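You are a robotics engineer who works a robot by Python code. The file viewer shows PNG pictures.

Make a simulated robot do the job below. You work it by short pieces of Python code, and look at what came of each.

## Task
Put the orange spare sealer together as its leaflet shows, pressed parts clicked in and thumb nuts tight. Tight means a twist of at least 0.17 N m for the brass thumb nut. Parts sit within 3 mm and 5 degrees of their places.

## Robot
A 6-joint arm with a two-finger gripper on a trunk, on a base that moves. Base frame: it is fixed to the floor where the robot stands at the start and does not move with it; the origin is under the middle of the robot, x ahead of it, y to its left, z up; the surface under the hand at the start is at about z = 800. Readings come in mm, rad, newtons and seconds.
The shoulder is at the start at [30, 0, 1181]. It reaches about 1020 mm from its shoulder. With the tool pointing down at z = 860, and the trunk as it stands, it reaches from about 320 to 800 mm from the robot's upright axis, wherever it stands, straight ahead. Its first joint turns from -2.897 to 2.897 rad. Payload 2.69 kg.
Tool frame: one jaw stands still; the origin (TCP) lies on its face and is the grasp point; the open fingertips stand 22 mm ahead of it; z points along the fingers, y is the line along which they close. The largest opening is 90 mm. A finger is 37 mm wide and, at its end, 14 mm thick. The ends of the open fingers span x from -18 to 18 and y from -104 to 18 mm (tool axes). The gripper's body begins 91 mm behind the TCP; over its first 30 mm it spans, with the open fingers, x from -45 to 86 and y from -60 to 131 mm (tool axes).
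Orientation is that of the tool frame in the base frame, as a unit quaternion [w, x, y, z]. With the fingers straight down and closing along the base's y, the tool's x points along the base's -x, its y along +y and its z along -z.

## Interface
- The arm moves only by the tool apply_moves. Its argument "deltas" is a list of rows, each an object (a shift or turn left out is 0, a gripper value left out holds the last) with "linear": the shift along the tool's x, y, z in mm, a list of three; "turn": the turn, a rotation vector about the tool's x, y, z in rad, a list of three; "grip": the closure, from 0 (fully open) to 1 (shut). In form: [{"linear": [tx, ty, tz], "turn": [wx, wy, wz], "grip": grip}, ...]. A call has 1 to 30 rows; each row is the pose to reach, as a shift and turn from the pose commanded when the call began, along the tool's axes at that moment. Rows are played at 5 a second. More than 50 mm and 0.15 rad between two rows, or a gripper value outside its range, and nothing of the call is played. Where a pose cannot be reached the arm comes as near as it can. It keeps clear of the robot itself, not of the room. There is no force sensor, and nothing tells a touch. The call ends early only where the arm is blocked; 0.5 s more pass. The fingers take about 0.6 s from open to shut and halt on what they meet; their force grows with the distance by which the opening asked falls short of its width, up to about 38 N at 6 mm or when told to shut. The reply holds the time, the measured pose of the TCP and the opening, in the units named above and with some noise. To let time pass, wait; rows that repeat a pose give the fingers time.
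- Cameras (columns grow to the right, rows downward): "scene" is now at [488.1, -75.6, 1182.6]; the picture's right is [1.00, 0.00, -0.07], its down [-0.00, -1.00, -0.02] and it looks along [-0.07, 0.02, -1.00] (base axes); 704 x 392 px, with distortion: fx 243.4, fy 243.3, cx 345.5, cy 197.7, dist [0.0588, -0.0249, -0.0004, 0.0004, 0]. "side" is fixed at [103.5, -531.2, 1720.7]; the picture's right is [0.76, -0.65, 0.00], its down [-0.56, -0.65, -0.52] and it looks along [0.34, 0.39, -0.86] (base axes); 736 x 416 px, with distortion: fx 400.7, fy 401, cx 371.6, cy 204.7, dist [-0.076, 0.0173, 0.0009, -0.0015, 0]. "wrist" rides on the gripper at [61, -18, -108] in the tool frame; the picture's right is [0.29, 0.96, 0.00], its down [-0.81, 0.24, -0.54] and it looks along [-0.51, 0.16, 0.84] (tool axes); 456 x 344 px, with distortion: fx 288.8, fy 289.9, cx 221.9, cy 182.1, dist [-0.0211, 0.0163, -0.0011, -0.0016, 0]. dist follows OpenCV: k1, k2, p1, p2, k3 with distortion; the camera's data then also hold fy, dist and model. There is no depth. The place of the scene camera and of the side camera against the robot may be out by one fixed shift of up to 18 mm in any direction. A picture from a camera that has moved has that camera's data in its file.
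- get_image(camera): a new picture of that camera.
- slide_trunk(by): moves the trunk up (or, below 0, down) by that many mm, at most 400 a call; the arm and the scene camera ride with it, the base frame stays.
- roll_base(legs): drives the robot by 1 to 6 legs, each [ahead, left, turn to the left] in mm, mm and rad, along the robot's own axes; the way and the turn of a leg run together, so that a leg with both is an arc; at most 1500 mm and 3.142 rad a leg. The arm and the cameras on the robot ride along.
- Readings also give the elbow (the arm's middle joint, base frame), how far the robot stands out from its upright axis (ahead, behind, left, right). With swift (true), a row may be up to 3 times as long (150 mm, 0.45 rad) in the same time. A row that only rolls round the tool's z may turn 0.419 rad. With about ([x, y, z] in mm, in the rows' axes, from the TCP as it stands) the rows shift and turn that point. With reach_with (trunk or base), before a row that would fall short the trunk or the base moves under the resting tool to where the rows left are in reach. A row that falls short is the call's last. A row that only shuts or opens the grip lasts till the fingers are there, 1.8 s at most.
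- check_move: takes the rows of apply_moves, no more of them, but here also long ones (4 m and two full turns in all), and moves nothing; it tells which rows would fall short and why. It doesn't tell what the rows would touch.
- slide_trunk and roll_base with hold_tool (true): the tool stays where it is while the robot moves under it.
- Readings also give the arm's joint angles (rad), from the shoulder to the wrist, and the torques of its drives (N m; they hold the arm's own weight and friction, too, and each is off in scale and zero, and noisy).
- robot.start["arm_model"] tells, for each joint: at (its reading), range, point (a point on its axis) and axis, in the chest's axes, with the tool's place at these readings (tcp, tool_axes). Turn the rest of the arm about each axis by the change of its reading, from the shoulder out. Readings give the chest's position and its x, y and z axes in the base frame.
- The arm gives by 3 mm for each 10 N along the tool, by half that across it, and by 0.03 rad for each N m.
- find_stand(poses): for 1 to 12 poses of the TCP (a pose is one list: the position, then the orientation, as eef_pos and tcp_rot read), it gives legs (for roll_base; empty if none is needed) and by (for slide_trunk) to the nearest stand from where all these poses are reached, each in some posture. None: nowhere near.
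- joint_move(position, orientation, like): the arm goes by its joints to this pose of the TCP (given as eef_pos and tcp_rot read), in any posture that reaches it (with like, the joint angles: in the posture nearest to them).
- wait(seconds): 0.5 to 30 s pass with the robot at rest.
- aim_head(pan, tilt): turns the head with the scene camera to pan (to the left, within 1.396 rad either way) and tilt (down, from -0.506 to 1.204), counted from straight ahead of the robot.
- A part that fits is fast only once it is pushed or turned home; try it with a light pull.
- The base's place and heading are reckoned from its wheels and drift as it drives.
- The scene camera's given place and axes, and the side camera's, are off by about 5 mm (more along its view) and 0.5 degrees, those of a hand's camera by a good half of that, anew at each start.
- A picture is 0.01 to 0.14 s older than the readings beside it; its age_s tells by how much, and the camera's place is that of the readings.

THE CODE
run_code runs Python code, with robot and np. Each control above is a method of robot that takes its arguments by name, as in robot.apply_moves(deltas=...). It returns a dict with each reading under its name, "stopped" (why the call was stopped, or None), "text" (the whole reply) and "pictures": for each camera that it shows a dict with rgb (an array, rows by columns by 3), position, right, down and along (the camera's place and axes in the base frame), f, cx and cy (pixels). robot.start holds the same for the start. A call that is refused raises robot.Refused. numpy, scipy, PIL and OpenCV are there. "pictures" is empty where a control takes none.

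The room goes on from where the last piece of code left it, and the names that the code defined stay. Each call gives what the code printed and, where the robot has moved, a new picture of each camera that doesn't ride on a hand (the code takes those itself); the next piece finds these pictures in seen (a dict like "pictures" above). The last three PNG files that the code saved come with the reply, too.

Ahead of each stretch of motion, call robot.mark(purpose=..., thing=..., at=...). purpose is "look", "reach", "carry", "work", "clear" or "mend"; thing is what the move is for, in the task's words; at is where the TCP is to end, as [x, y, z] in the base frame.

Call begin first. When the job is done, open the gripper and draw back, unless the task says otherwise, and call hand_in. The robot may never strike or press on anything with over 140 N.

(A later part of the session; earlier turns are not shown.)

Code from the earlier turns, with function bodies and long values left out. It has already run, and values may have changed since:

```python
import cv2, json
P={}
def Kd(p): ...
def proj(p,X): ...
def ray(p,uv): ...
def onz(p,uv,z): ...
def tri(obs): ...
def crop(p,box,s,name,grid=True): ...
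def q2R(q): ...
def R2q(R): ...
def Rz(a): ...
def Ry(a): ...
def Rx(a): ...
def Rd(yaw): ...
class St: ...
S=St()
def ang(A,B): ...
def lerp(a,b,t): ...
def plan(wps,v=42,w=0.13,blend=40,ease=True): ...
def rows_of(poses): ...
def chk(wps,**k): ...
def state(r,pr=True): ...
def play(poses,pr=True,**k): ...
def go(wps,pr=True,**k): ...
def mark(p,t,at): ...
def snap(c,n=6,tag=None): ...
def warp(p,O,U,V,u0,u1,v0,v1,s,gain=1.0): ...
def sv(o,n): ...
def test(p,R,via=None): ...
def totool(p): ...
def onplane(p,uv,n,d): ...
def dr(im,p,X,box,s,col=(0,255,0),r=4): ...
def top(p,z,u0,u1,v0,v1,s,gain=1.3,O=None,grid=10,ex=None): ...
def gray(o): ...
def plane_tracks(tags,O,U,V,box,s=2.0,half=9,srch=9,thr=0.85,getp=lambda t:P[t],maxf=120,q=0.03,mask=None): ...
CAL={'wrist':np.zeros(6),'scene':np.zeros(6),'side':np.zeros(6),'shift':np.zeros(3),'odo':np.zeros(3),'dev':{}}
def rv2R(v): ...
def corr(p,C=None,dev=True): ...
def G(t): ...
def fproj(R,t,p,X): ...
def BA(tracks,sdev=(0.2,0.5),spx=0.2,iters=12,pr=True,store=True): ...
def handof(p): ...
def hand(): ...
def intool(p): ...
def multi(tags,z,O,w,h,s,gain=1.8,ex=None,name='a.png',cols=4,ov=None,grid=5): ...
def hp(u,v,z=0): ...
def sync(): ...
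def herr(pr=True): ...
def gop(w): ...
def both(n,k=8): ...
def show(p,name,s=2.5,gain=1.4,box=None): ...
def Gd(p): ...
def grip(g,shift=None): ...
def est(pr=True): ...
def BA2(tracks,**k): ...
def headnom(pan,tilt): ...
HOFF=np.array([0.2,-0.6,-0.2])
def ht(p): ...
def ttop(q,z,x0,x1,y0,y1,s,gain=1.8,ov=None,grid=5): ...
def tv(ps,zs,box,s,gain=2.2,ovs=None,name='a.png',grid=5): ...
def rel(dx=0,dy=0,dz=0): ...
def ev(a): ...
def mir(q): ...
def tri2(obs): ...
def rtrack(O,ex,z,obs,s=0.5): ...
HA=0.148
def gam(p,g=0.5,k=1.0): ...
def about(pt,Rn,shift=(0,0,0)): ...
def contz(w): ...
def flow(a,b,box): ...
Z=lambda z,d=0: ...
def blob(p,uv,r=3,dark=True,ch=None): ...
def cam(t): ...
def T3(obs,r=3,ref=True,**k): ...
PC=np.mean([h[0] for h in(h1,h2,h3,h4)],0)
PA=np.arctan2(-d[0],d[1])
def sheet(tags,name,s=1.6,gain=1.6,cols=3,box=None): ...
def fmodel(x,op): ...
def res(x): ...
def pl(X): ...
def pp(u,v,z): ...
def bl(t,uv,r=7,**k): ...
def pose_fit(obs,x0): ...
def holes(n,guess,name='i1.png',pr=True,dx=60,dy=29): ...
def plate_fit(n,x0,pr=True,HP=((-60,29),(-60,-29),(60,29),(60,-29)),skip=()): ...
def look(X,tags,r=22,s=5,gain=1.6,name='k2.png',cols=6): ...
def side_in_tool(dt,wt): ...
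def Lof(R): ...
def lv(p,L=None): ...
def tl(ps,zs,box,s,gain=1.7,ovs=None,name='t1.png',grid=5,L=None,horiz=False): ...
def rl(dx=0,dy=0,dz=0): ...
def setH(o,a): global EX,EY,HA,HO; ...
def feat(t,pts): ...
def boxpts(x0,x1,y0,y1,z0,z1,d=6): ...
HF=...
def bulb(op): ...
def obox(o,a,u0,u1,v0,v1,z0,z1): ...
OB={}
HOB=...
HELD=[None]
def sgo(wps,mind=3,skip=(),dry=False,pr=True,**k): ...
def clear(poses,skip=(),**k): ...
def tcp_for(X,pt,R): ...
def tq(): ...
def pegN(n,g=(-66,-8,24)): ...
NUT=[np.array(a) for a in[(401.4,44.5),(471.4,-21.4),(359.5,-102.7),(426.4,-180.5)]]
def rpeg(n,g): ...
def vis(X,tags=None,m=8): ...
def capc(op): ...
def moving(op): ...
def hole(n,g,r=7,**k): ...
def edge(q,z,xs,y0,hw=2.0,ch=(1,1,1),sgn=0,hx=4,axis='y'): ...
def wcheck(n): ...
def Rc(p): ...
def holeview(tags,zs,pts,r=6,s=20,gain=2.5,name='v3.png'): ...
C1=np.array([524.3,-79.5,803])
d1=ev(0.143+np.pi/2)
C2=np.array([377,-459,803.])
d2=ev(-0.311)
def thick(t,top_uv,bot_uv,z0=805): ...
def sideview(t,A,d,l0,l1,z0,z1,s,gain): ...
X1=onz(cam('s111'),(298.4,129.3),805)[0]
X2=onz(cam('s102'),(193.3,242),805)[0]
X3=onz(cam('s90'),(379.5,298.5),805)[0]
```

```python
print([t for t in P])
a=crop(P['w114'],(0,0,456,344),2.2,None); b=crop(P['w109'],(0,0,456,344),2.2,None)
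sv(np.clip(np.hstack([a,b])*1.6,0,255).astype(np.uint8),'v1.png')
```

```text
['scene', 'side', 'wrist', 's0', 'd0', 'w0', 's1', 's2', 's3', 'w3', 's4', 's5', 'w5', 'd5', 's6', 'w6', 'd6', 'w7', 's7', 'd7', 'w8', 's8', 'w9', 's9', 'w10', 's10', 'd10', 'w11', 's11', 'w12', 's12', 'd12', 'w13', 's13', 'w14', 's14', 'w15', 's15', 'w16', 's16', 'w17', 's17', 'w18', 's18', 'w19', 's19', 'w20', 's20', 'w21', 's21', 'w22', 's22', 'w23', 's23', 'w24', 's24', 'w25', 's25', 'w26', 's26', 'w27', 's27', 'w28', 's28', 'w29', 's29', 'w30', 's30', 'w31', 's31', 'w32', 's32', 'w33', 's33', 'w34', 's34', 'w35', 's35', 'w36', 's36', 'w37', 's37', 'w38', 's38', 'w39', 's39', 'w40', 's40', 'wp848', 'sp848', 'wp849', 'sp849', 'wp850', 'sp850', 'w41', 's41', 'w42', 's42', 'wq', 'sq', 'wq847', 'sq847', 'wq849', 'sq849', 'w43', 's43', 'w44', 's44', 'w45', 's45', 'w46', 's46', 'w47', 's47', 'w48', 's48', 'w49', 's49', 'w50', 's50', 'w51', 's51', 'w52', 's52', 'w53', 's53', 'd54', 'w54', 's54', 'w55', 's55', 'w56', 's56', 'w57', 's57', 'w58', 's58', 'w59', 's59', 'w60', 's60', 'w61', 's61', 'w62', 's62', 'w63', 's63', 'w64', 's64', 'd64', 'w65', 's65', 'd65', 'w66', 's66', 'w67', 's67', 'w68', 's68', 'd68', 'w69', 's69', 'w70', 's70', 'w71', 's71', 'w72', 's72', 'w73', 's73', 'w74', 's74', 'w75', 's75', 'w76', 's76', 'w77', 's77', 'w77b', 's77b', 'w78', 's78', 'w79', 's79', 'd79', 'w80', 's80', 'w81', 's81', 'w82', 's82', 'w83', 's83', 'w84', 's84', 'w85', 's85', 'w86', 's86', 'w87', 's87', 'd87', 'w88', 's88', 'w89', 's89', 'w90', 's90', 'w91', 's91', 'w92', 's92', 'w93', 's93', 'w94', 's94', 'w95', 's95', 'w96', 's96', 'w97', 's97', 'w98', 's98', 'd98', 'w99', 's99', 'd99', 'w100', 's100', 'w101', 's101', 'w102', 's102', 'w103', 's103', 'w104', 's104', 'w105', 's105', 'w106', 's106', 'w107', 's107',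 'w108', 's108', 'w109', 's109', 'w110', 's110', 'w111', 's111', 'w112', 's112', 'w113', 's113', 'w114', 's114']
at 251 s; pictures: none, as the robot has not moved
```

View /workdir/runs/start0/v1.png

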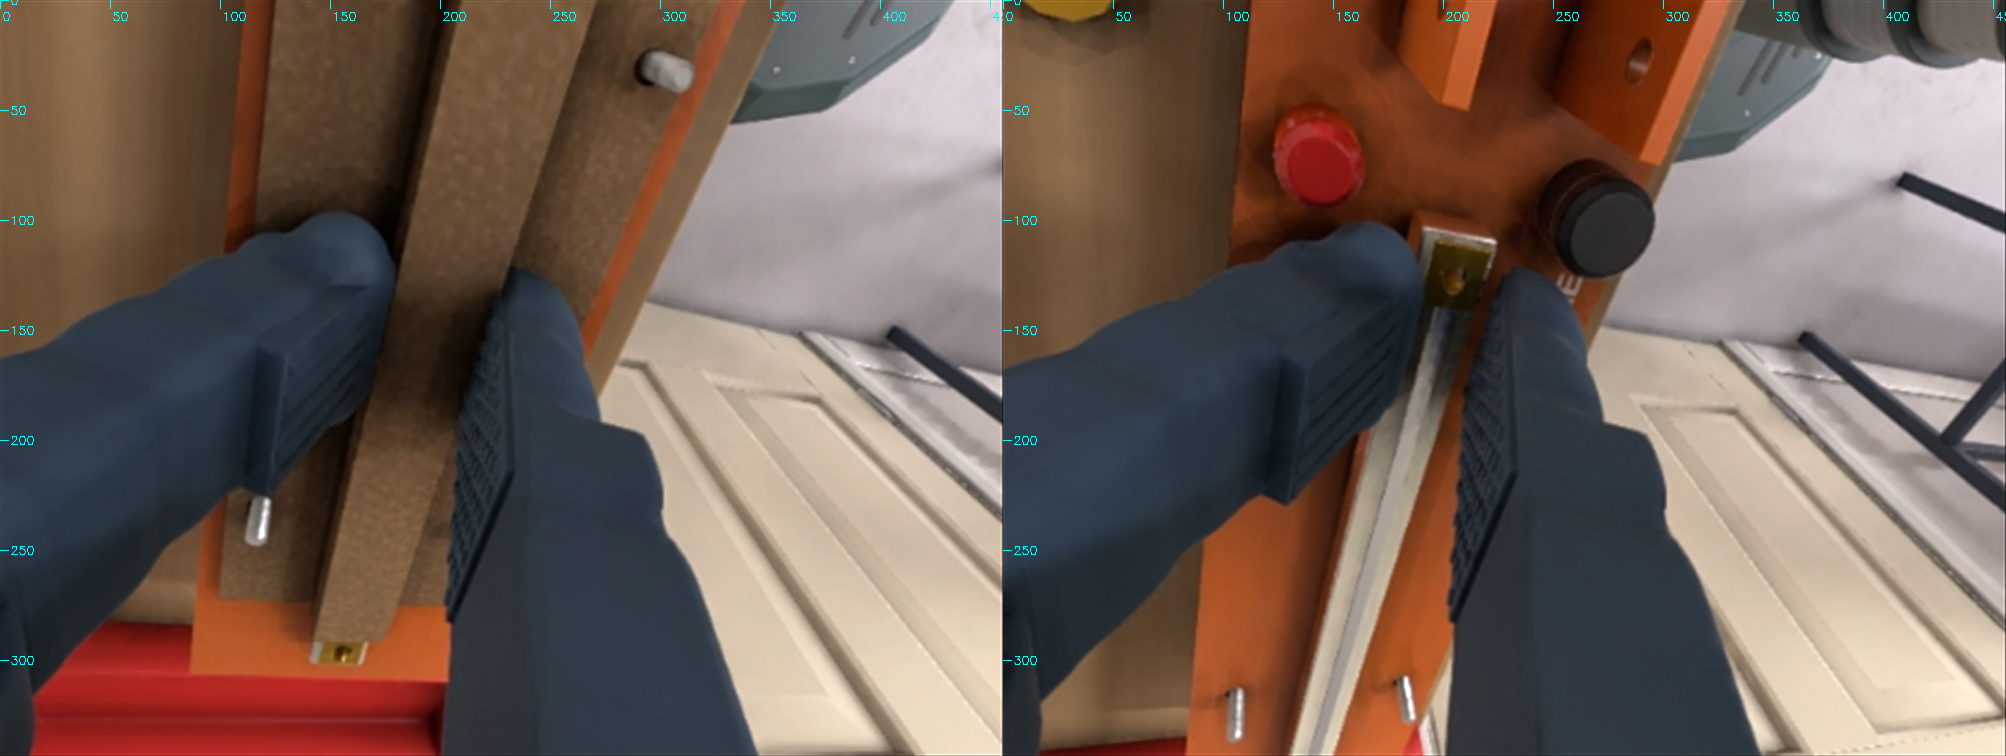

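```python
for n in list(range(80,88))+list(range(97,112)):
    p=P['w%d'%n]; c,Rr=p['cmd']; rd=p['rd']
    th=np.arcsin((Lof(Rr).T@Rr)[1,2])
    e=np.array(rd['eef_pos']); op=rd['opening']; cc=capc(op); cc=np.array([0,cc[0],cc[1]]) if len(cc)==2 else np.array(cc)
    print(n,'t',rd['time_s'],'cmd',np.round(c,1),'dz',round(e[2]-c[2],1),'th',round(th,3),'op',op,'capZ',round((e+Rr@cc)[2],1),'tipZ',round((e+Rr@[0,0,22])[2],1))
```

```text
80 t 176.9 cmd [ 472.4 -198.4  841.7] dz -0.9 th 0.175 op 27.6 capZ 824.8 tipZ 819.1
81 t 179.5 cmd [ 473.1 -196.2  825.4] dz 0.2 th 0.175 op 19.4 capZ 812.5 tipZ 803.9
82 t 183.1 cmd [275.2  37.3 913.7] dz 0.2 th 0.175 op 19.4 capZ 900.8 tipZ 892.2
83 t 184.2 cmd [284.5  35.2 897.7] dz 0.5 th 0.175 op 19.4 capZ 885.1 tipZ 876.5
84 t 185.3 cmd [284.4  35.5 891.2] dz 1.4 th 0.175 op 19.4 capZ 879.5 tipZ 870.9
85 t 186.6 cmd [284.4  35.5 878.5] dz 9.3 th 0.175 op 19.4 capZ 874.7 tipZ 866.1
86 t 187.7 cmd [284.4  35.5 889.6] dz 0.0 th 0.175 op 19.4 capZ 876.5 tipZ 867.9
87 t 189.2 cmd [284.4  34.5 887.5] dz -0.1 th 0.175 op 25.5 capZ 872.1 tipZ 865.7
97 t 215.2 cmd [301.  168.6 892.4] dz 0.0 th 0.227 op 13.6 capZ 880.9 tipZ 871.0
98 t 216.2 cmd [300.4 169.1 886.1] dz 2.5 th 0.227 op 13.6 capZ 877.1 tipZ 867.2
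99 t 217.3 cmd [299.6 169.  887.1] dz 1.7 th 0.227 op 20.8 capZ 873.9 tipZ 867.4
100 t 223.1 cmd [ 338.2 -207.2  841.7] dz 0.2 th 0.275 op 19.7 capZ 826.3 tipZ 820.7
101 t 224.2 cmd [ 340.5 -204.8  822.1] dz -0.1 th 0.275 op 16.4 capZ 808.1 tipZ 800.8
102 t 225.0 cmd [ 340.5 -204.8  822.1] dz 0.0 th 0.275 op 10.9 capZ 811.2 tipZ 800.9
103 t 226.2 cmd [ 340.5 -204.8  844.1] dz -1.2 th 0.275 op 10.9 capZ 832.0 tipZ 821.7
104 t 230.5 cmd [295.9 258.2 906.2] dz 0.9 th 0.275 op 10.9 capZ 896.2 tipZ 885.9
105 t 231.9 cmd [288.1 275.  897.2] dz 1.1 th 0.275 op 10.9 capZ 887.4 tipZ 877.1
106 t 233.1 cmd [287.9 276.1 890.6] dz -0.2 th 0.275 op 10.9 capZ 879.5 tipZ 869.2
107 t 234.1 cmd [287.9 275.9 889. ] dz 1.2 th 0.275 op 18.1 capZ 875.4 tipZ 869.0
108 t 236.0 cmd [314.8  75.2 897.6] dz 0.1 th 0.275 op 21.1 capZ 881.4 tipZ 876.5
109 t 238.2 cmd [314.4  75.2 893.3] dz 1.6 th 0.275 op 14.2 capZ 882.2 tipZ 873.7
110 t 242.4 cmd [ 460.6 -295.3  854.7] dz -1.2 th 0.175 op 28.8 capZ 837.2 tipZ 831.8
111 t 244.8 cmd [ 466.5 -295.8  837. ] dz -0.2 th 0.175 op 18.9 capZ 823.9 tipZ 815.1
at 251 s; pictures: none, as the robot has not moved
```

```python
for n in list(range(70,80))+list(range(88,97)):
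    p=P['w%d'%n]; c,Rr=p['cmd']; rd=p['rd']
    th=np.arcsin((Lof(Rr).T@Rr)[1,2])
    e=np.array(rd['eef_pos']); op=rd['opening']; cc=capc(op)
    print(n,'t',rd['time_s'],'cmd',np.round(c,1),'dz',round(e[2]-c[2],1),'th',round(th,3),'op',op,'capZ',round((e+Rr@cc)[2],1),'tipZ',round((e+Rr@[0,0,22])[2],1),'tq2',rd['joint torques'][1])
sv(np.vstack([np.hstack([np.clip(crop(P['w%d'%n],(80,40,300,220),2,None)*1.6,0,255).astype(np.uint8) for n in r]) for r in ((91,92,93),(94,95,96))]),'x1.png')
```

```text
70 t 158.2 cmd [612.8 -67.9 841.7] dz 0.2 th 0.157 op 20.9 capZ 828.7 tipZ 820.2 tq2 -34.52
71 t 159.2 cmd [614.  -68.8 825.1] dz -0.8 th 0.157 op 20.9 capZ 811.1 tipZ 802.6 tq2 -34.46
72 t 160.5 cmd [615.4 -69.1 825.1] dz 0.1 th 0.157 op 12.0 capZ 815.7 tipZ 803.5 tq2 -33.15
73 t 165.7 cmd [361.1  59.6 919. ] dz 2.1 th 0.322 op 11.7 capZ 909.0 tipZ 900.2 tq2 -24.73
74 t 167.0 cmd [360.1  49.3 898.5] dz -0.0 th 0.322 op 11.7 capZ 886.4 tipZ 877.6 tq2 -25.22
75 t 168.0 cmd [360.   49.9 890.5] dz 4.9 th 0.322 op 11.7 capZ 883.3 tipZ 874.5 tq2 -19.74
76 t 169.3 cmd [359.5  51.1 892.8] dz -0.6 th 0.322 op 11.7 capZ 880.1 tipZ 871.3 tq2 -24.88
77 t 170.3 cmd [359.5  51.1 881.3] dz 6.1 th 0.322 op 11.0 capZ 875.8 tipZ 866.5 tq2 -17.91
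78 t 171.9 cmd [359.5  51.1 890. ] dz -0.7 th 0.322 op 11.7 capZ 877.2 tipZ 868.4 tq2 -26.1
79 t 173.3 cmd [359.7  50.2 887.5] dz 0.3 th 0.322 op 18.6 capZ 871.7 tipZ 866.9 tq2 -25.07
88 t 195.3 cmd [ 430.4 -293.5  855.7] dz -1.2 th 0.175 op 29.7 capZ 837.9 tipZ 832.8 tq2 -27.32
89 t 197.8 cmd [ 433.  -294.8  837. ] dz 0.0 th 0.175 op 19.0 capZ 824.1 tipZ 815.3 tq2 -25.81
90 t 200.9 cmd [ 463.9 -296.1  834.5] dz 0.0 th 0.175 op 19.0 capZ 821.6 tipZ 812.8 tq2 -25.44
91 t 203.7 cmd [ 310.8 -314.6  842.7] dz -2.4 th 0.227 op 22.1 capZ 824.8 tipZ 818.9 tq2 -23.65
92 t 205.8 cmd [ 314.6 -316.6  827.5] dz 1.2 th 0.227 op 10.1 capZ 819.0 tipZ 807.3 tq2 -22.62
93 t 207.5 cmd [ 314.3 -316.2  823.3] dz -0.6 th 0.227 op 19.9 capZ 808.2 tipZ 801.3 tq2 -24.51
94 t 208.3 cmd [ 314.3 -316.2  823.3] dz -0.8 th 0.227 op 13.6 capZ 811.0 tipZ 801.1 tq2 -23.8
95 t 209.5 cmd [ 314.3 -316.2  845.3] dz 0.3 th 0.227 op 13.6 capZ 834.1 tipZ 824.2 tq2 -24.13
96 t 214.1 cmd [312.9 172.2 903.4] dz 0.9 th 0.227 op 13.6 capZ 892.8 tipZ 882.9 tq2 -26.09
at 251 s; pictures: x1.png
```

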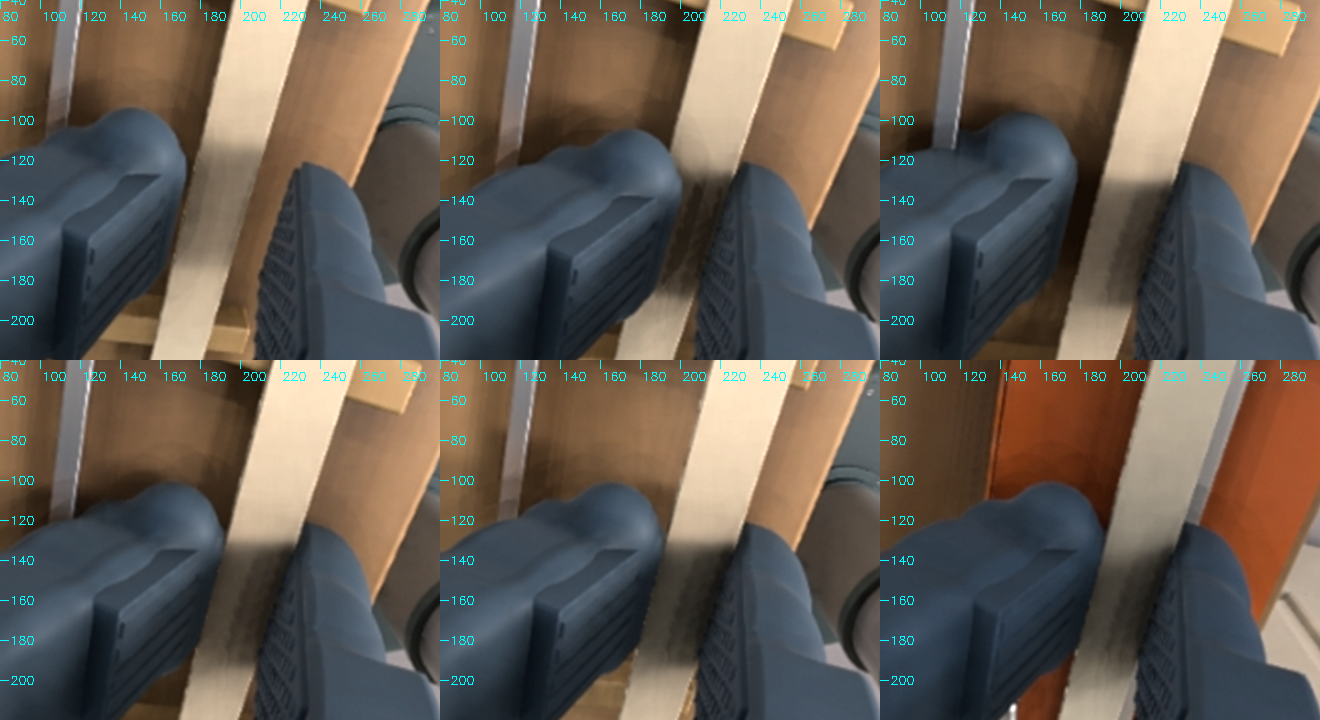

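```python
print({k:(np.array(v).min(0).round(0).tolist(),np.array(v).max(0).round(0).tolist(),len(v)) for k,v in HF.items()})
print(CAL, HOFF)
```

```text
{'fixed': ([-19.0, 0.0, -91.0], [19.0, 28.0, 22.0], 372), 'body': ([-42.0, -60.0, -150.0], [42.0, 35.0, -91.0], 170), 'wcam': ([42.0, -42.0, -140.0], [86.0, 5.0, -95.0], 56), 'head': ([-35.0, 35.0, -185.0], [78.0, 122.0, -50.0], 296), 'wrist': ([-46.0, -46.0, -290.0], [46.0, 46.0, -150.0], 192)}
{'wrist': array([ 3.12, -0.12,  1.11, -0.07, -4.32,  0.48]), 'scene': array([ 3.38, -0.22,  1.38,  3.38, -8.67, 12.26]), 'side': array([10.56, -3.02,  4.77, -1.64, -3.39, -1.8 ]), 'shift': array([ 8.8 , -3.64,  2.94]), 'odo': array([-0.32, -0.42,  1.01]), 'dev': {'d0': array([ 0.03, -0.01, -0.01,  0.  ,  0.03,  0.03]), 's0': array([-0.06, -0.2 , -0.06, -0.54, -0.24, -0.34]), 's1': array([ 0.03, -0.31,  0.2 , -0.07,  0.1 , -0.17]), 's10': array([-0.2 , -0.25,  0.06, -0.15, -0.26,  0.44]), 's11': array([ 0.08, -0.05,  0.06,  0.42,  0.17, -0.06]), 's13': array([ 0.09,  0.06,  0.04,  0.36,  0.07, -0.15]), 's17': array([ 0.17,  0.42, -1.03, -0.03,  0.12, -0.08]), 's2': array([-0.12, -0.22,  0.26, -0.09, -0.12,  0.56]), 's3': array([-0.08,  0.06,  0.52,  0.59,  0.48, -0.18]), 's4': array([ 0.13,  0.14,  0.15, -0.05,  0.33,  0.2 ]), 's5': array([ 0.06, -0.06, -0.12,  0.15,  0.01, -0.56]), 's6': array([-0.02, -0.12,  0.21, -0.06, -0.11, -0.07]), 's8': array([-0.01,  0.28, -0.13, -0.62, -0.28,  0.27]), 's9': array([-0.01,  0.24, -0.12, -0.28, -0.27,  0.51]), 'w0': array([ 0.25,  0.53, -1.04, -0.38, -0.42,  0.4 ]), 'w11': array([ 0.12, -0.13, -0.35, -0.04, -0.13,  0.66]), 'w13': array([-0.2 ,  0.49, -0.51,  0.16,  0.29,  0.22]), 'w17': array([-0.51, -0.09, -0.42, -0.06,  0.03,  0.01]), 'w3': array([-0.19, -0.04,  0.01, -0.37,  0.28, -0.36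]), 'w5': array([-0.29,  0.47, -0.31, -0.43,  1.27, -0.32]), 'w6': array([ 0.73, -0.27,  0.91,  1.08, -0.76, -0.31]), 'w7': array([-0.06, -0.99,  0.85,  0.3 , -0.06, -0.3 ]), 'w8': array([-0.12, -0.95,  0.94,  0.24, -0.12, -0.46]), 'w9': array([-0.17,  0.79, -0.32, -0.24,  0.04,  0.11])}} [ 0.2 -0.6 -0.2]
at 251 s; pictures: none, as the robot has not moved
```

```python
PCC=np.array([PC[0],PC[1]])
def pmap(t,z,u0,u1,v0,v1,s,gain=1.8,grid=20):
    o=top(cam(t),z,u0,u1,v0,v1,s,gain,O=PCC,grid=grid,ex=ev(PA)); cv2.putText(o,'%s z=%.1f'%(t,z),(40,o.shape[0]-8),0,0.6,(255,255,255),1); return o
sv(np.hstack([pmap('s114',805,-420,80,-260,340,1.6),pmap('s112',812,-420,80,-260,340,1.6)]),'x1.png')
sv(np.hstack([pmap('s102',804.3,-430,-210,-270,-100,3.5,grid=10),pmap('s111',804.3,-430,-210,-270,-100,3.5,grid=10)]),'x2.png')
```

```text
at 251 s; pictures: x1.png, x2.png
```

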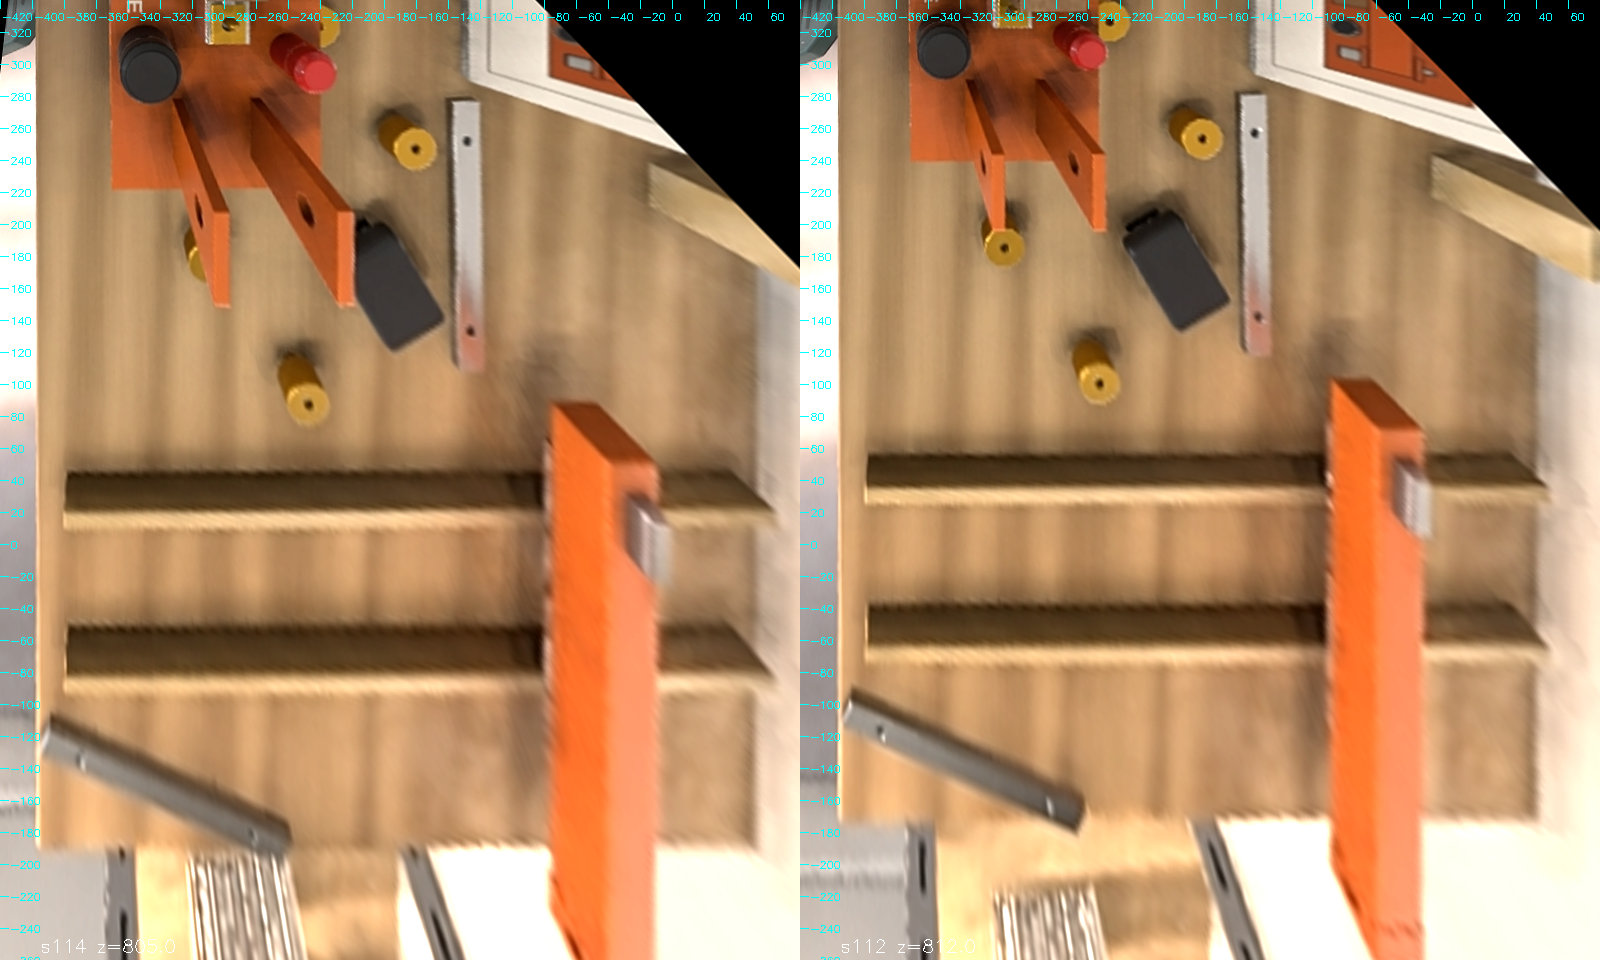

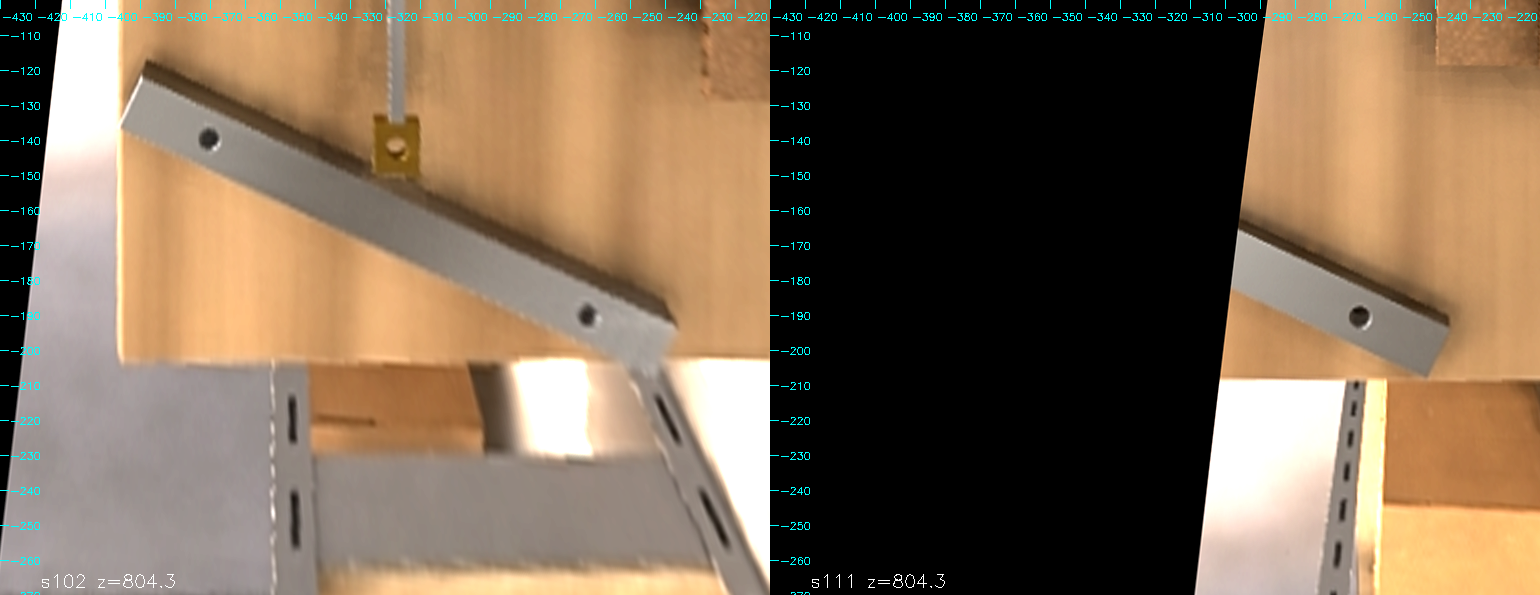

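```python
HELD[0]=None
HOB['hat']=(-10.5,10.5,-99,99,864,879.6); HOB['flange']=(-37,37,-99,99,864,865.6)
A2=-0.310; d2=ev(A2); C2=pp(-316,-164.8,804.3)
RD2=Rd(A2)@Rx(-0.2)
tgt=tcp_for(C2+7*d2+[0,0,16],np.array([0,0,22.]),RD2); print(C2,tgt)
mark('clear','brown cover',S.p+[0,0,50])
play([(S.p,S.R,gop(25))])
p0=rl(0,1.5,-18); 
go([(p0,S.R,gop(25))],v=18)
mark('reach','grey clamp strip',tgt)
Rm=Rd(1.2)@Rx(-0.18)
ok=sgo([(np.array([S.p[0]+4,S.p[1]-25,948]),S.R,gop(22)),(np.array([335,-40,950.]),Rm,gop(16)),(tgt+[-4,25,55],Rd(A2+0.1)@Rx(-0.2),gop(16)),(tgt,RD2,gop(16),22)],mind=3,v=46,w=0.14)
if ok:
    est(); both(115)
    tl(['w115','s115'],[37.6],(-100,115,-45,45),4,name='x3.png',horiz=True)
```

```text
[ 379.51 -456.46  804.3 ] [ 385.64 -460.26  841.86]
t 252.1 pos [299.  167.3 889.4] err [ 1.28 -2.01  1.6 ] rerr [-0.0, -0.002, -0.006] open 25.1 stop None 
  q [-0.698, 0.799, 0.0, 1.848, 0.159, 0.646, -1.133] tq [-0.84, -25.15, 0.36, -5.92, 0.0, 0.33, 0.09]
t 253.0 pos [297.  167.5 906.5] err [ 0.77 -1.62  0.7 ] rerr [-0.0, -0.002, -0.006] open 25.1 stop None 
  q [-0.7, 0.761, 0.0, 1.859, 0.154, 0.674, -1.122] tq [-0.29, -25.5, 0.04, -6.04, -0.04, 0.45, 0.03]
clearance: ['fixed/hat 10.4 @1/19', 'moving/hat 11.9 @1/19', 'fixed/clamp2 13.3 @19/19', 'fixed/rail 14.2 @1/19', 'moving/rail 15.6 @1/19', 'fixed/table 18.8 @19/19']
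19 rows; every row is in reach
t 258.0 pos [ 383.2 -462.6  841.5] err [-2.44 -2.34 -0.36] rerr [0.003, 0.003, -0.002] open 16.1 stop None 
  q [0.654, 0.925, 0.0, 1.754, 0.361, 0.562, -0.656] tq [-0.89, -26.55, 0.4, -5.38, 0.01, 0.42, 0.02]
hand [ 383.49 -462.66  841.18] - cmd [-2.15 -2.4  -0.68] cam-eef [ 0.82 -0.16 -0.91] rot mrad [ 3.89  2.43 -2.85]
at 258 s; pictures: scene, side, x3.png
```

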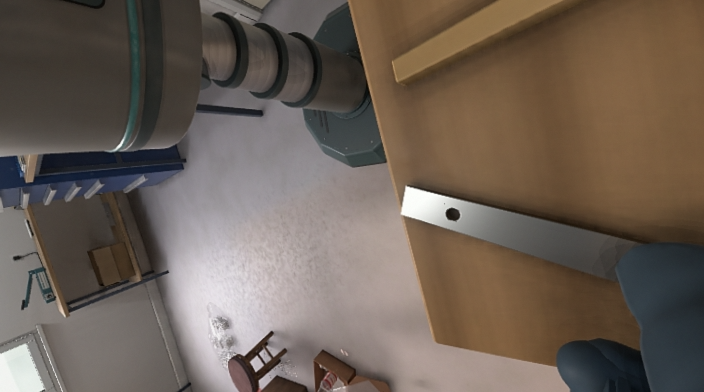

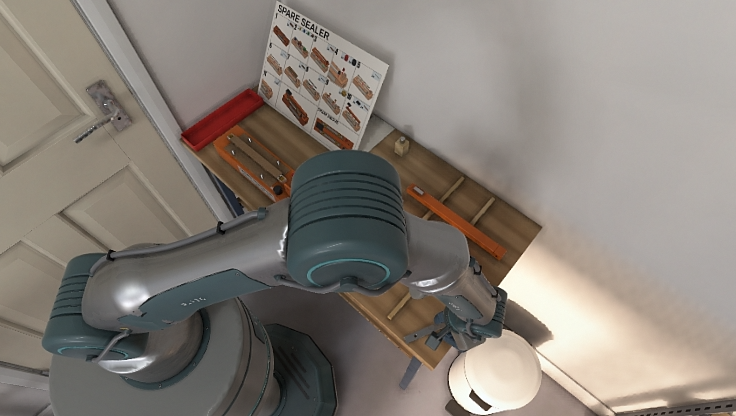

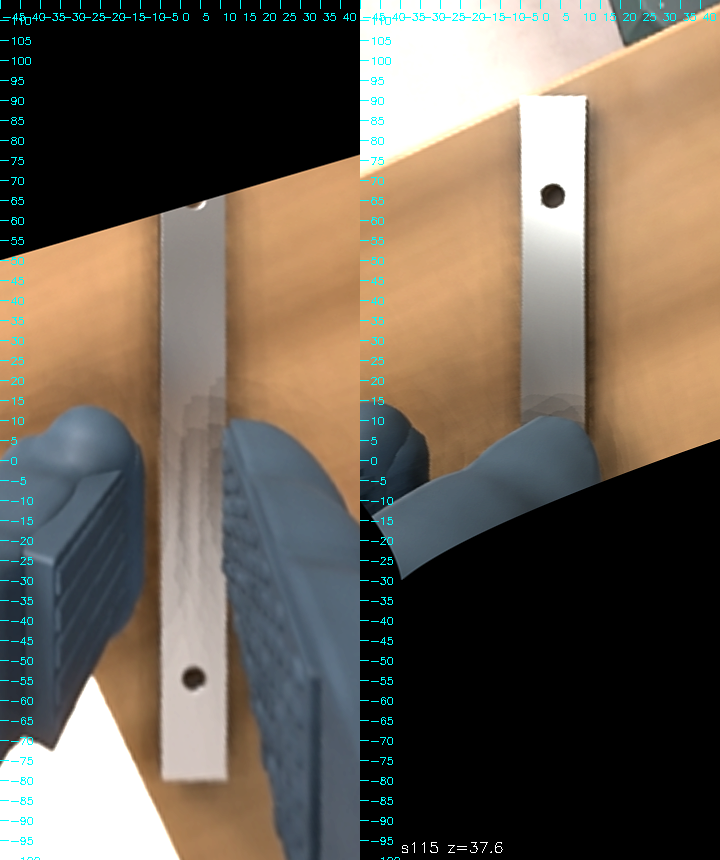

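```python
pa=rl(0,-1.0,17.8); pb=rl(68,-1.0,17.8)
mark('work','grey clamp strip',pb)
go([(rl(0,-1,12),S.R,S.g,12),(pa,S.R,S.g,6)],ease=False)
go([(pb,S.R,S.g)],v=12)
est(); both(116)
tl(['w116','s116'],[21.6],(-100,115,-45,45),4,name='x3.png',horiz=True)
```

```text
t 258.8 pos [ 384.3 -463.4  824.7] err [-1.03 -2.19  0.64] rerr [0.005, 0.0, -0.001] open 16.1 stop None 
  q [0.658, 0.96, 0.0, 1.738, 0.374, 0.546, -0.675] tq [-1.93, -23.93, 0.44, -5.01, -0.04, 0.03, 0.18]
t 260.6 pos [ 319.5 -444.1  824.2] err [-1.07 -3.63  0.14] rerr [0.001, -0.001, -0.001] open 16.1 stop None 
  q [0.705, 0.888, 0.0, 1.951, 0.478, 0.419, -0.84] tq [-0.8, -21.33, 0.17, -1.59, -0.31, 0.48, 0.09]
hand [ 319.72 -443.87  825.  ] - cmd [-0.85 -3.41  0.94] cam-eef [0.63 0.64 2.28] rot mrad [ 3.16 -1.85 -1.56]
at 261 s; pictures: scene, side, x3.png
```

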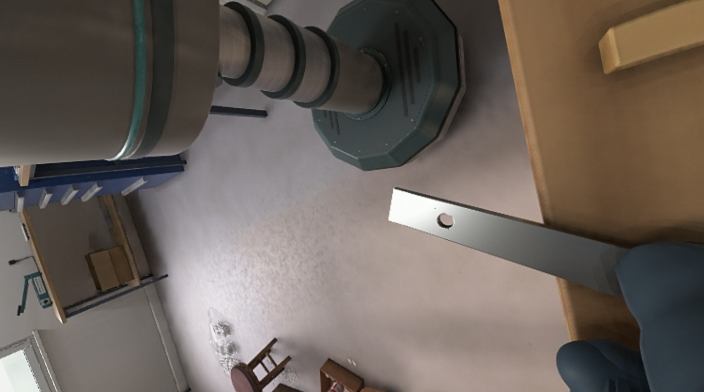

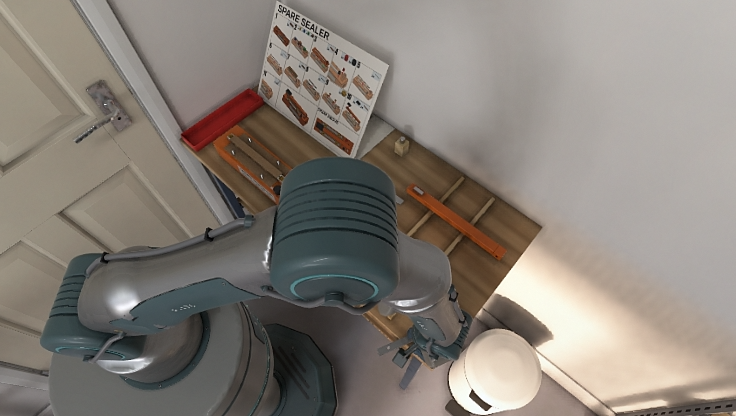

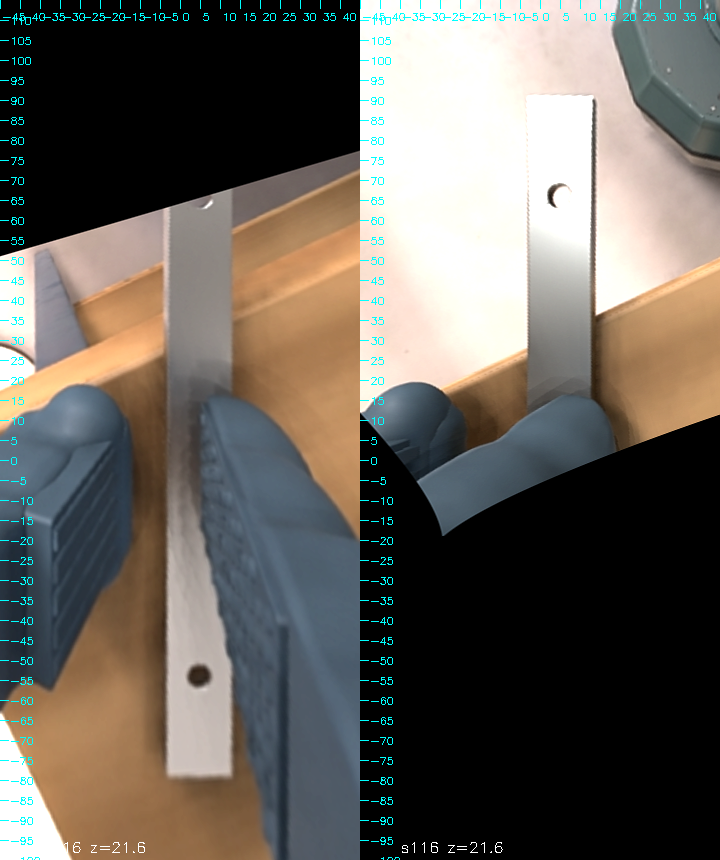

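```python
OB.pop('clamp2',None)
RG=Rd(A2)@Rx(-0.30)
ph=rl(64,10.2,-6.5)
mark('reach','grey clamp strip',ph+[0,0,-14])
go([(rl(0,0,-7),S.R,S.g,8),(ph,RG,gop(22),24)],blend=3)
est(); both(117)
tl(['w117','s117'],[26.8],(-150,50,-45,45),4,name='x3.png',horiz=True)
for t,xs in(('w117',[24,15,0,-30,-60,-90]),('s117',[24,20])):
    q=lv(P[t]); print(t,edge(q,26.8,xs,-13.5,hw=3,hx=2),edge(q,26.8,xs,2.5,hw=3,hx=2))
```

```text
t 262.3 pos [ 261.4 -412.5  829.3] err [-1.34 -1.27 -1.26] rerr [0.005, -0.001, -0.001] open 21.9 stop None 
  q [0.789, 0.848, 0.0, 2.121, 0.733, 0.412, -1.185] tq [-1.28, -23.22, 0.54, -2.57, 0.06, 0.35, 0.02]
hand [ 261.52 -413.03  829.67] - cmd [-1.21 -1.8  -0.89] cam-eef [ 0.35 -1.52  1.07] rot mrad [ 3.58 -1.93 -3.2 ]
w117 [-13.86 -13.8  -15.31 -13.9  -14.09 -14.06] [1.77 2.23 2.28 2.33 2.28 2.23]
s117 [-14.69 -14.71] [2.53 2.54]
at 262 s; pictures: scene, side, x3.png
```

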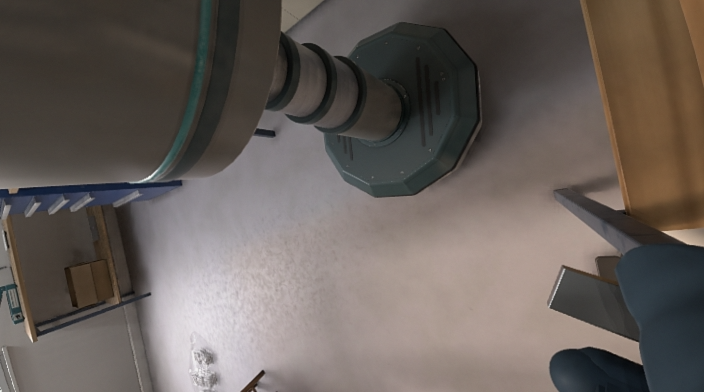

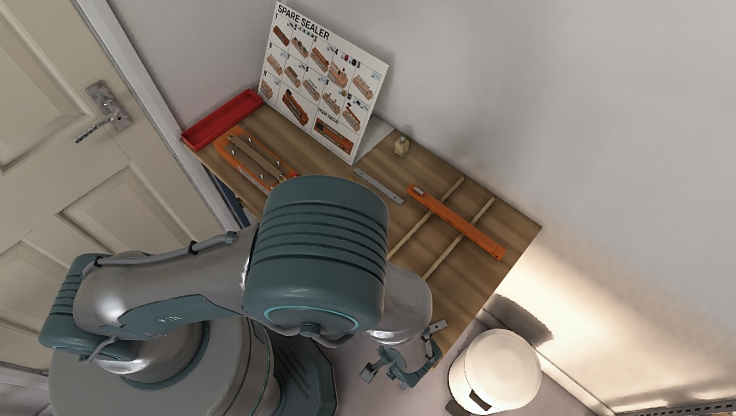

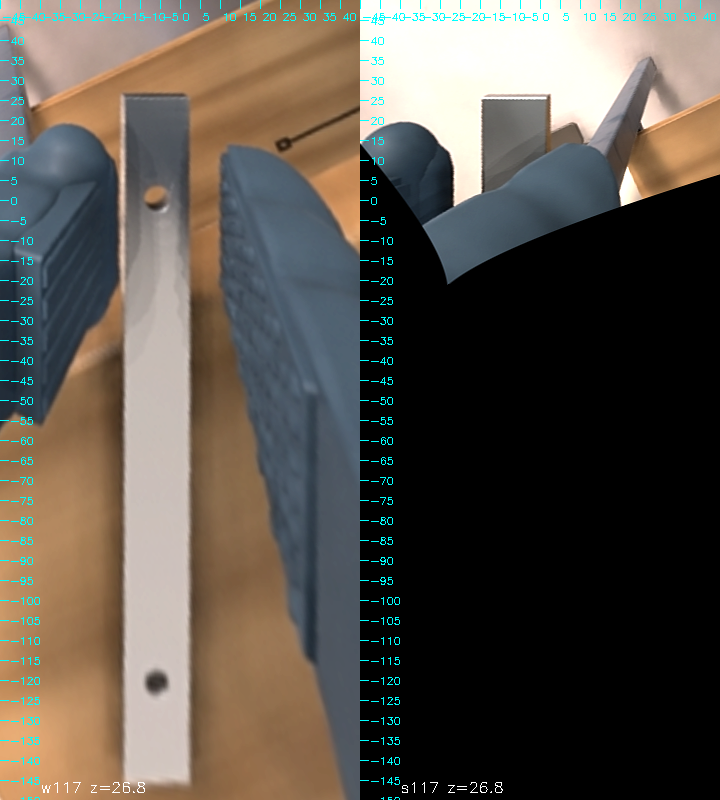

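```python
p=rl(2,-0.8,14.1)
go([(rl(2,0,6),S.R,S.g),(p,S.R,S.g)],v=8)
play([(S.p,S.R,gop(17)),(S.p,S.R,gop(12.5)),(S.p,S.R,gop(12.5))])
est(); both(118)
tl(['w118','s118'],[12.0],(-150,50,-45,45),4,name='x3.png',horiz=True)
for t,xs in(('w118',[22,-30,-60,-90]),('s118',[22,20])):
    q=lv(P[t]); print(t,edge(q,12,xs,-12.3,hw=3,hx=2),edge(q,12,xs,3.7,hw=3,hx=2))
```

```text
t 263.3 pos [ 257.9 -413.   815.4] err [-2.69 -1.62 -1.06] rerr [0.005, -0.001, -0.001] open 21.9 stop None 
  q [0.792, 0.881, 0.0, 2.112, 0.773, 0.393, -1.23] tq [-0.42, -24.06, 0.54, -2.58, 0.12, 0.53, 0.05]
t 264.5 pos [ 257.8 -412.8  815.5] err [-2.79 -1.42 -0.96] rerr [0.009, 0.003, -0.002] open 15.7 stop None 
  q [0.791, 0.883, 0.0, 2.108, 0.761, 0.398, -1.215] tq [-1.47, -24.01, 0.52, -2.3, 0.08, 0.68, 0.09]
hand [ 258.28 -412.69  815.33] - cmd [-2.31 -1.31 -1.13] cam-eef [ 1.38  0.31 -0.48] rot mrad [ 8.2   1.95 -3.54]
w118 [-11.77 -12.31 -12.49 -12.74] [3.13 4.07 3.81 3.62]
s118 [-12.88 -12.91] [4.48 4.46]
at 265 s; pictures: scene, side, x3.png
```

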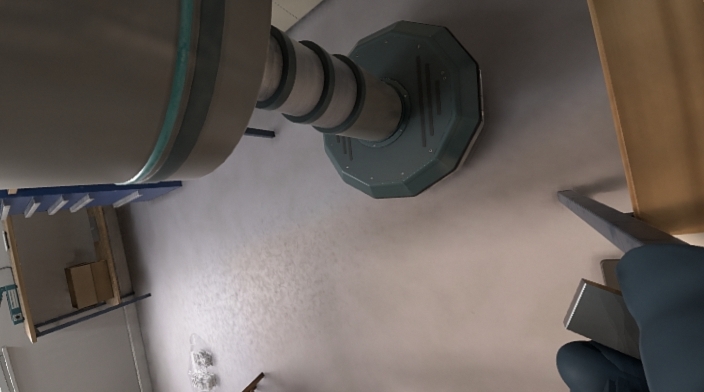

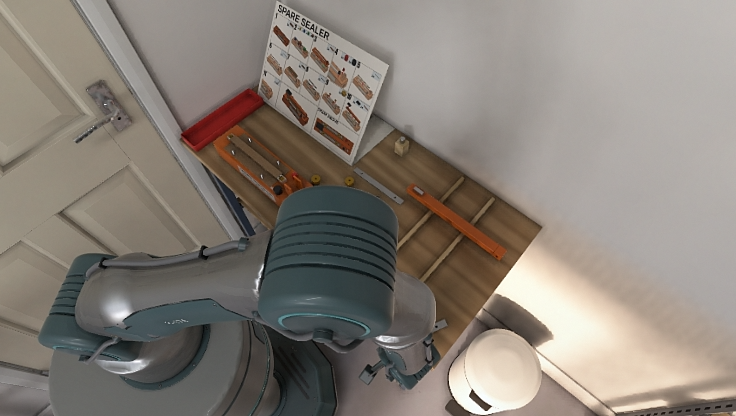

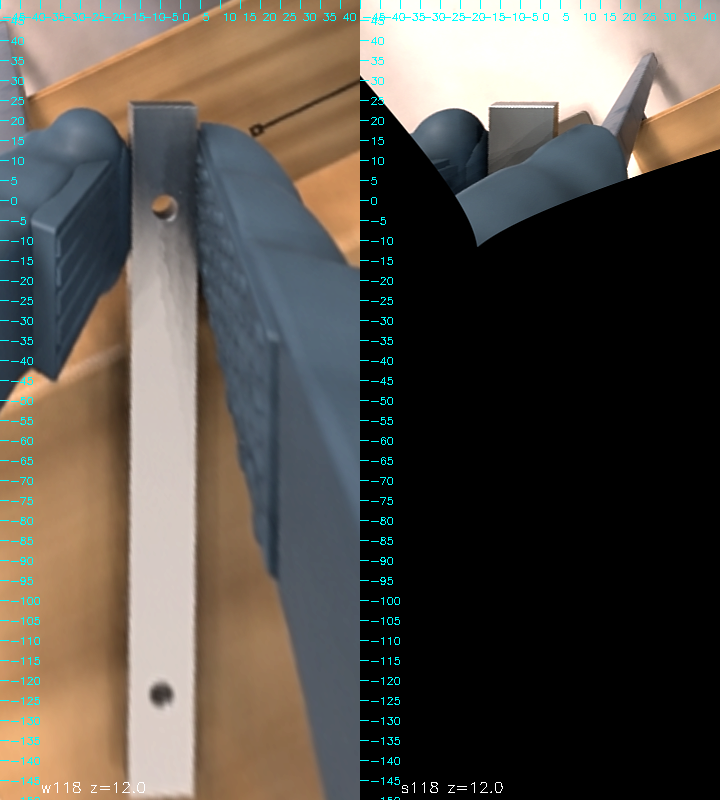

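```python
HEADP=HF['head'].copy()
mark('carry','grey clamp strip',hp(-33,-62,905))
r=robot.aim_head(pan=-0.5,tilt=0.5); state(r)
HF['head']=boxpts(-72,35,35,122,-185,-50,22)
go([(S.p+[0,0,25],S.R,S.g)],v=14)
est(); both(119)
tl(['w119','s119'],[11.0],(-160,40,-45,45),4,name='x3.png',horiz=True)
```

```text
t 266.2 pos [ 257.7 -413.4  815.1] err [-2.89 -2.02 -1.36] rerr [0.009, 0.003, -0.002] open 15.7 stop None 
  q [0.792, 0.885, 0.0, 2.107, 0.759, 0.398, -1.215] tq [-0.55, -24.05, 0.22, -2.07, 0.05, 0.55, 0.1]
t 267.1 pos [ 258.  -413.2  840.3] err [-2.59 -1.82 -1.16] rerr [0.008, 0.004, -0.004] open 15.7 stop None 
  q [0.792, 0.82, 0.0, 2.131, 0.696, 0.428, -1.147] tq [-1.27, -23.12, -0.17, -2.86, 0.09, 0.63, 0.03]
hand [ 257.94 -413.3   840.5 ] - cmd [-2.65 -1.92 -0.96] cam-eef [-0.18 -0.28  0.58] rot mrad [ 7.75  3.74 -4.11]
at 267 s; pictures: scene, side, x3.png
```

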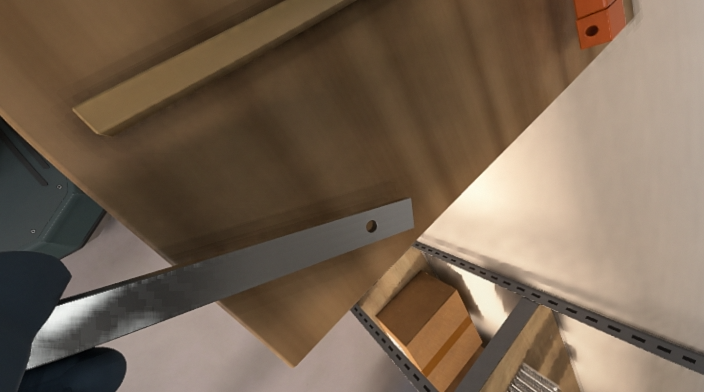

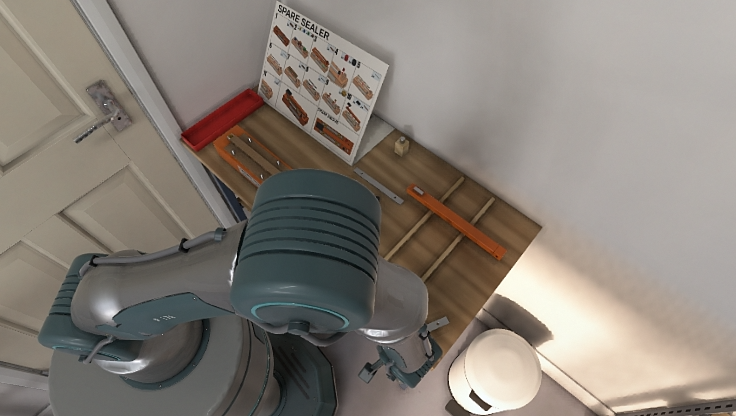

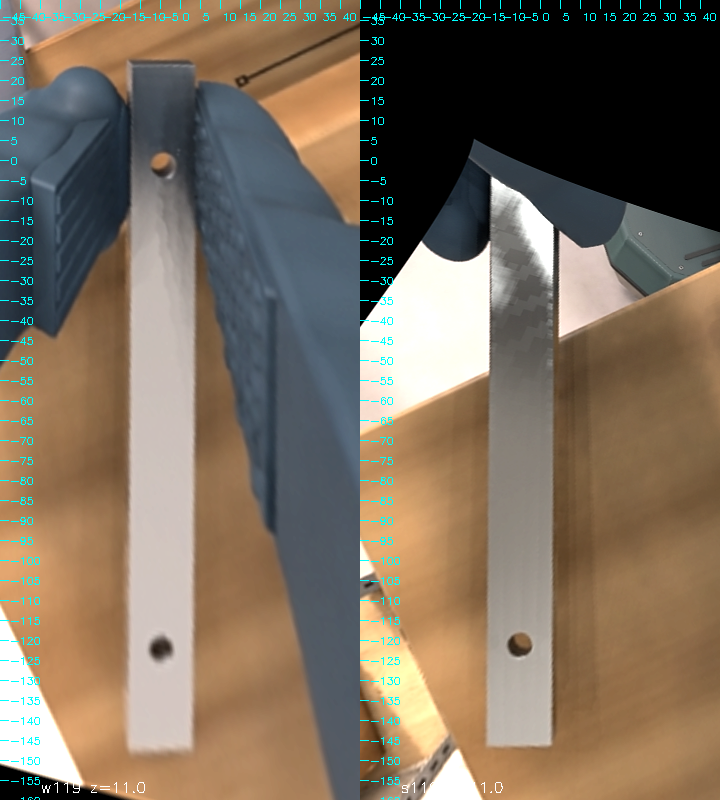

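```python
M=S.R.T@Lof(S.R)
HN=M@np.array([-0.7,-4.25,11.9]); HFar=M@np.array([-120.7,-4.9,11.9])
HELD[0]=boxpts(-146,24.5,-12.4,3.6,10.3,13.5,5)@M.T
def aimR(R,a,b,dirw):
    """turn R so that tool-frame vector b-a points along world dirw"""
    v=R@(b-a); v=v/np.linalg.norm(v); ax=np.cross(v,dirw); return rv2R(ax/np.linalg.norm(ax)*np.arcsin(np.linalg.norm(ax)))@R
RP=aimR(Rd(np.pi/2+HA)@Rx(0.10),HN,HFar,ev(HA+np.pi/2))
tgt=tcp_for(hp(-29,-60,889),HN,RP); print(tgt)
mark('carry','grey clamp strip',tgt)
ok=sgo([(S.p+[6,25,55],Rd(A2+0.15)@Rx(-0.28),None),(np.array([300,-130,945.]),Rd(1.0)@Rx(-0.05),None),(tgt+[2,-30,42],RP,None),(tgt,RP,None,20)],mind=3,v=44,w=0.135)
if ok:
    est(); both(120)
    tl(['w120','s120'],[9,18],(-160,40,-80,35),3.3,name='x3.png',horiz=True,gain=2.0)
    L=Lof(S.R); print(L.T@S.R@HN,L.T@S.R@HFar)
```

```text
[277.49 105.1  898.31]
clearance: ['fixed/stud-29-60 3.8 @19/19', 'held/stud-29+60 5.3 @19/19', 'held/stud-29-60 5.4 @19/19', 'moving/hat 7.8 @19/19', 'moving/stud-29-60 8.7 @19/19', 'fixed/flange 10.7 @19/19']
19 rows; every row is in reach
t 272.1 pos [276.5 103.2 897.8] err [-0.99 -1.9  -0.51] rerr [0.004, 0.004, -0.005] open 15.7 stop None 
  q [-0.696, 0.639, 0.0, 2.21, -0.243, 0.216, -0.773] tq [-1.76, -22.22, -0.09, -3.74, -0.17, -0.14, 0.11]
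hand [276.75 103.17 897.91] - cmd [-0.75 -1.93 -0.39] cam-eef [ 0.7  -0.07  0.32] rot mrad [ 1.77  2.76 -4.79]
[-0.68 -8.55  9.31] [-120.68   -9.15    9.31]
at 272 s; pictures: scene, side, x3.png
```

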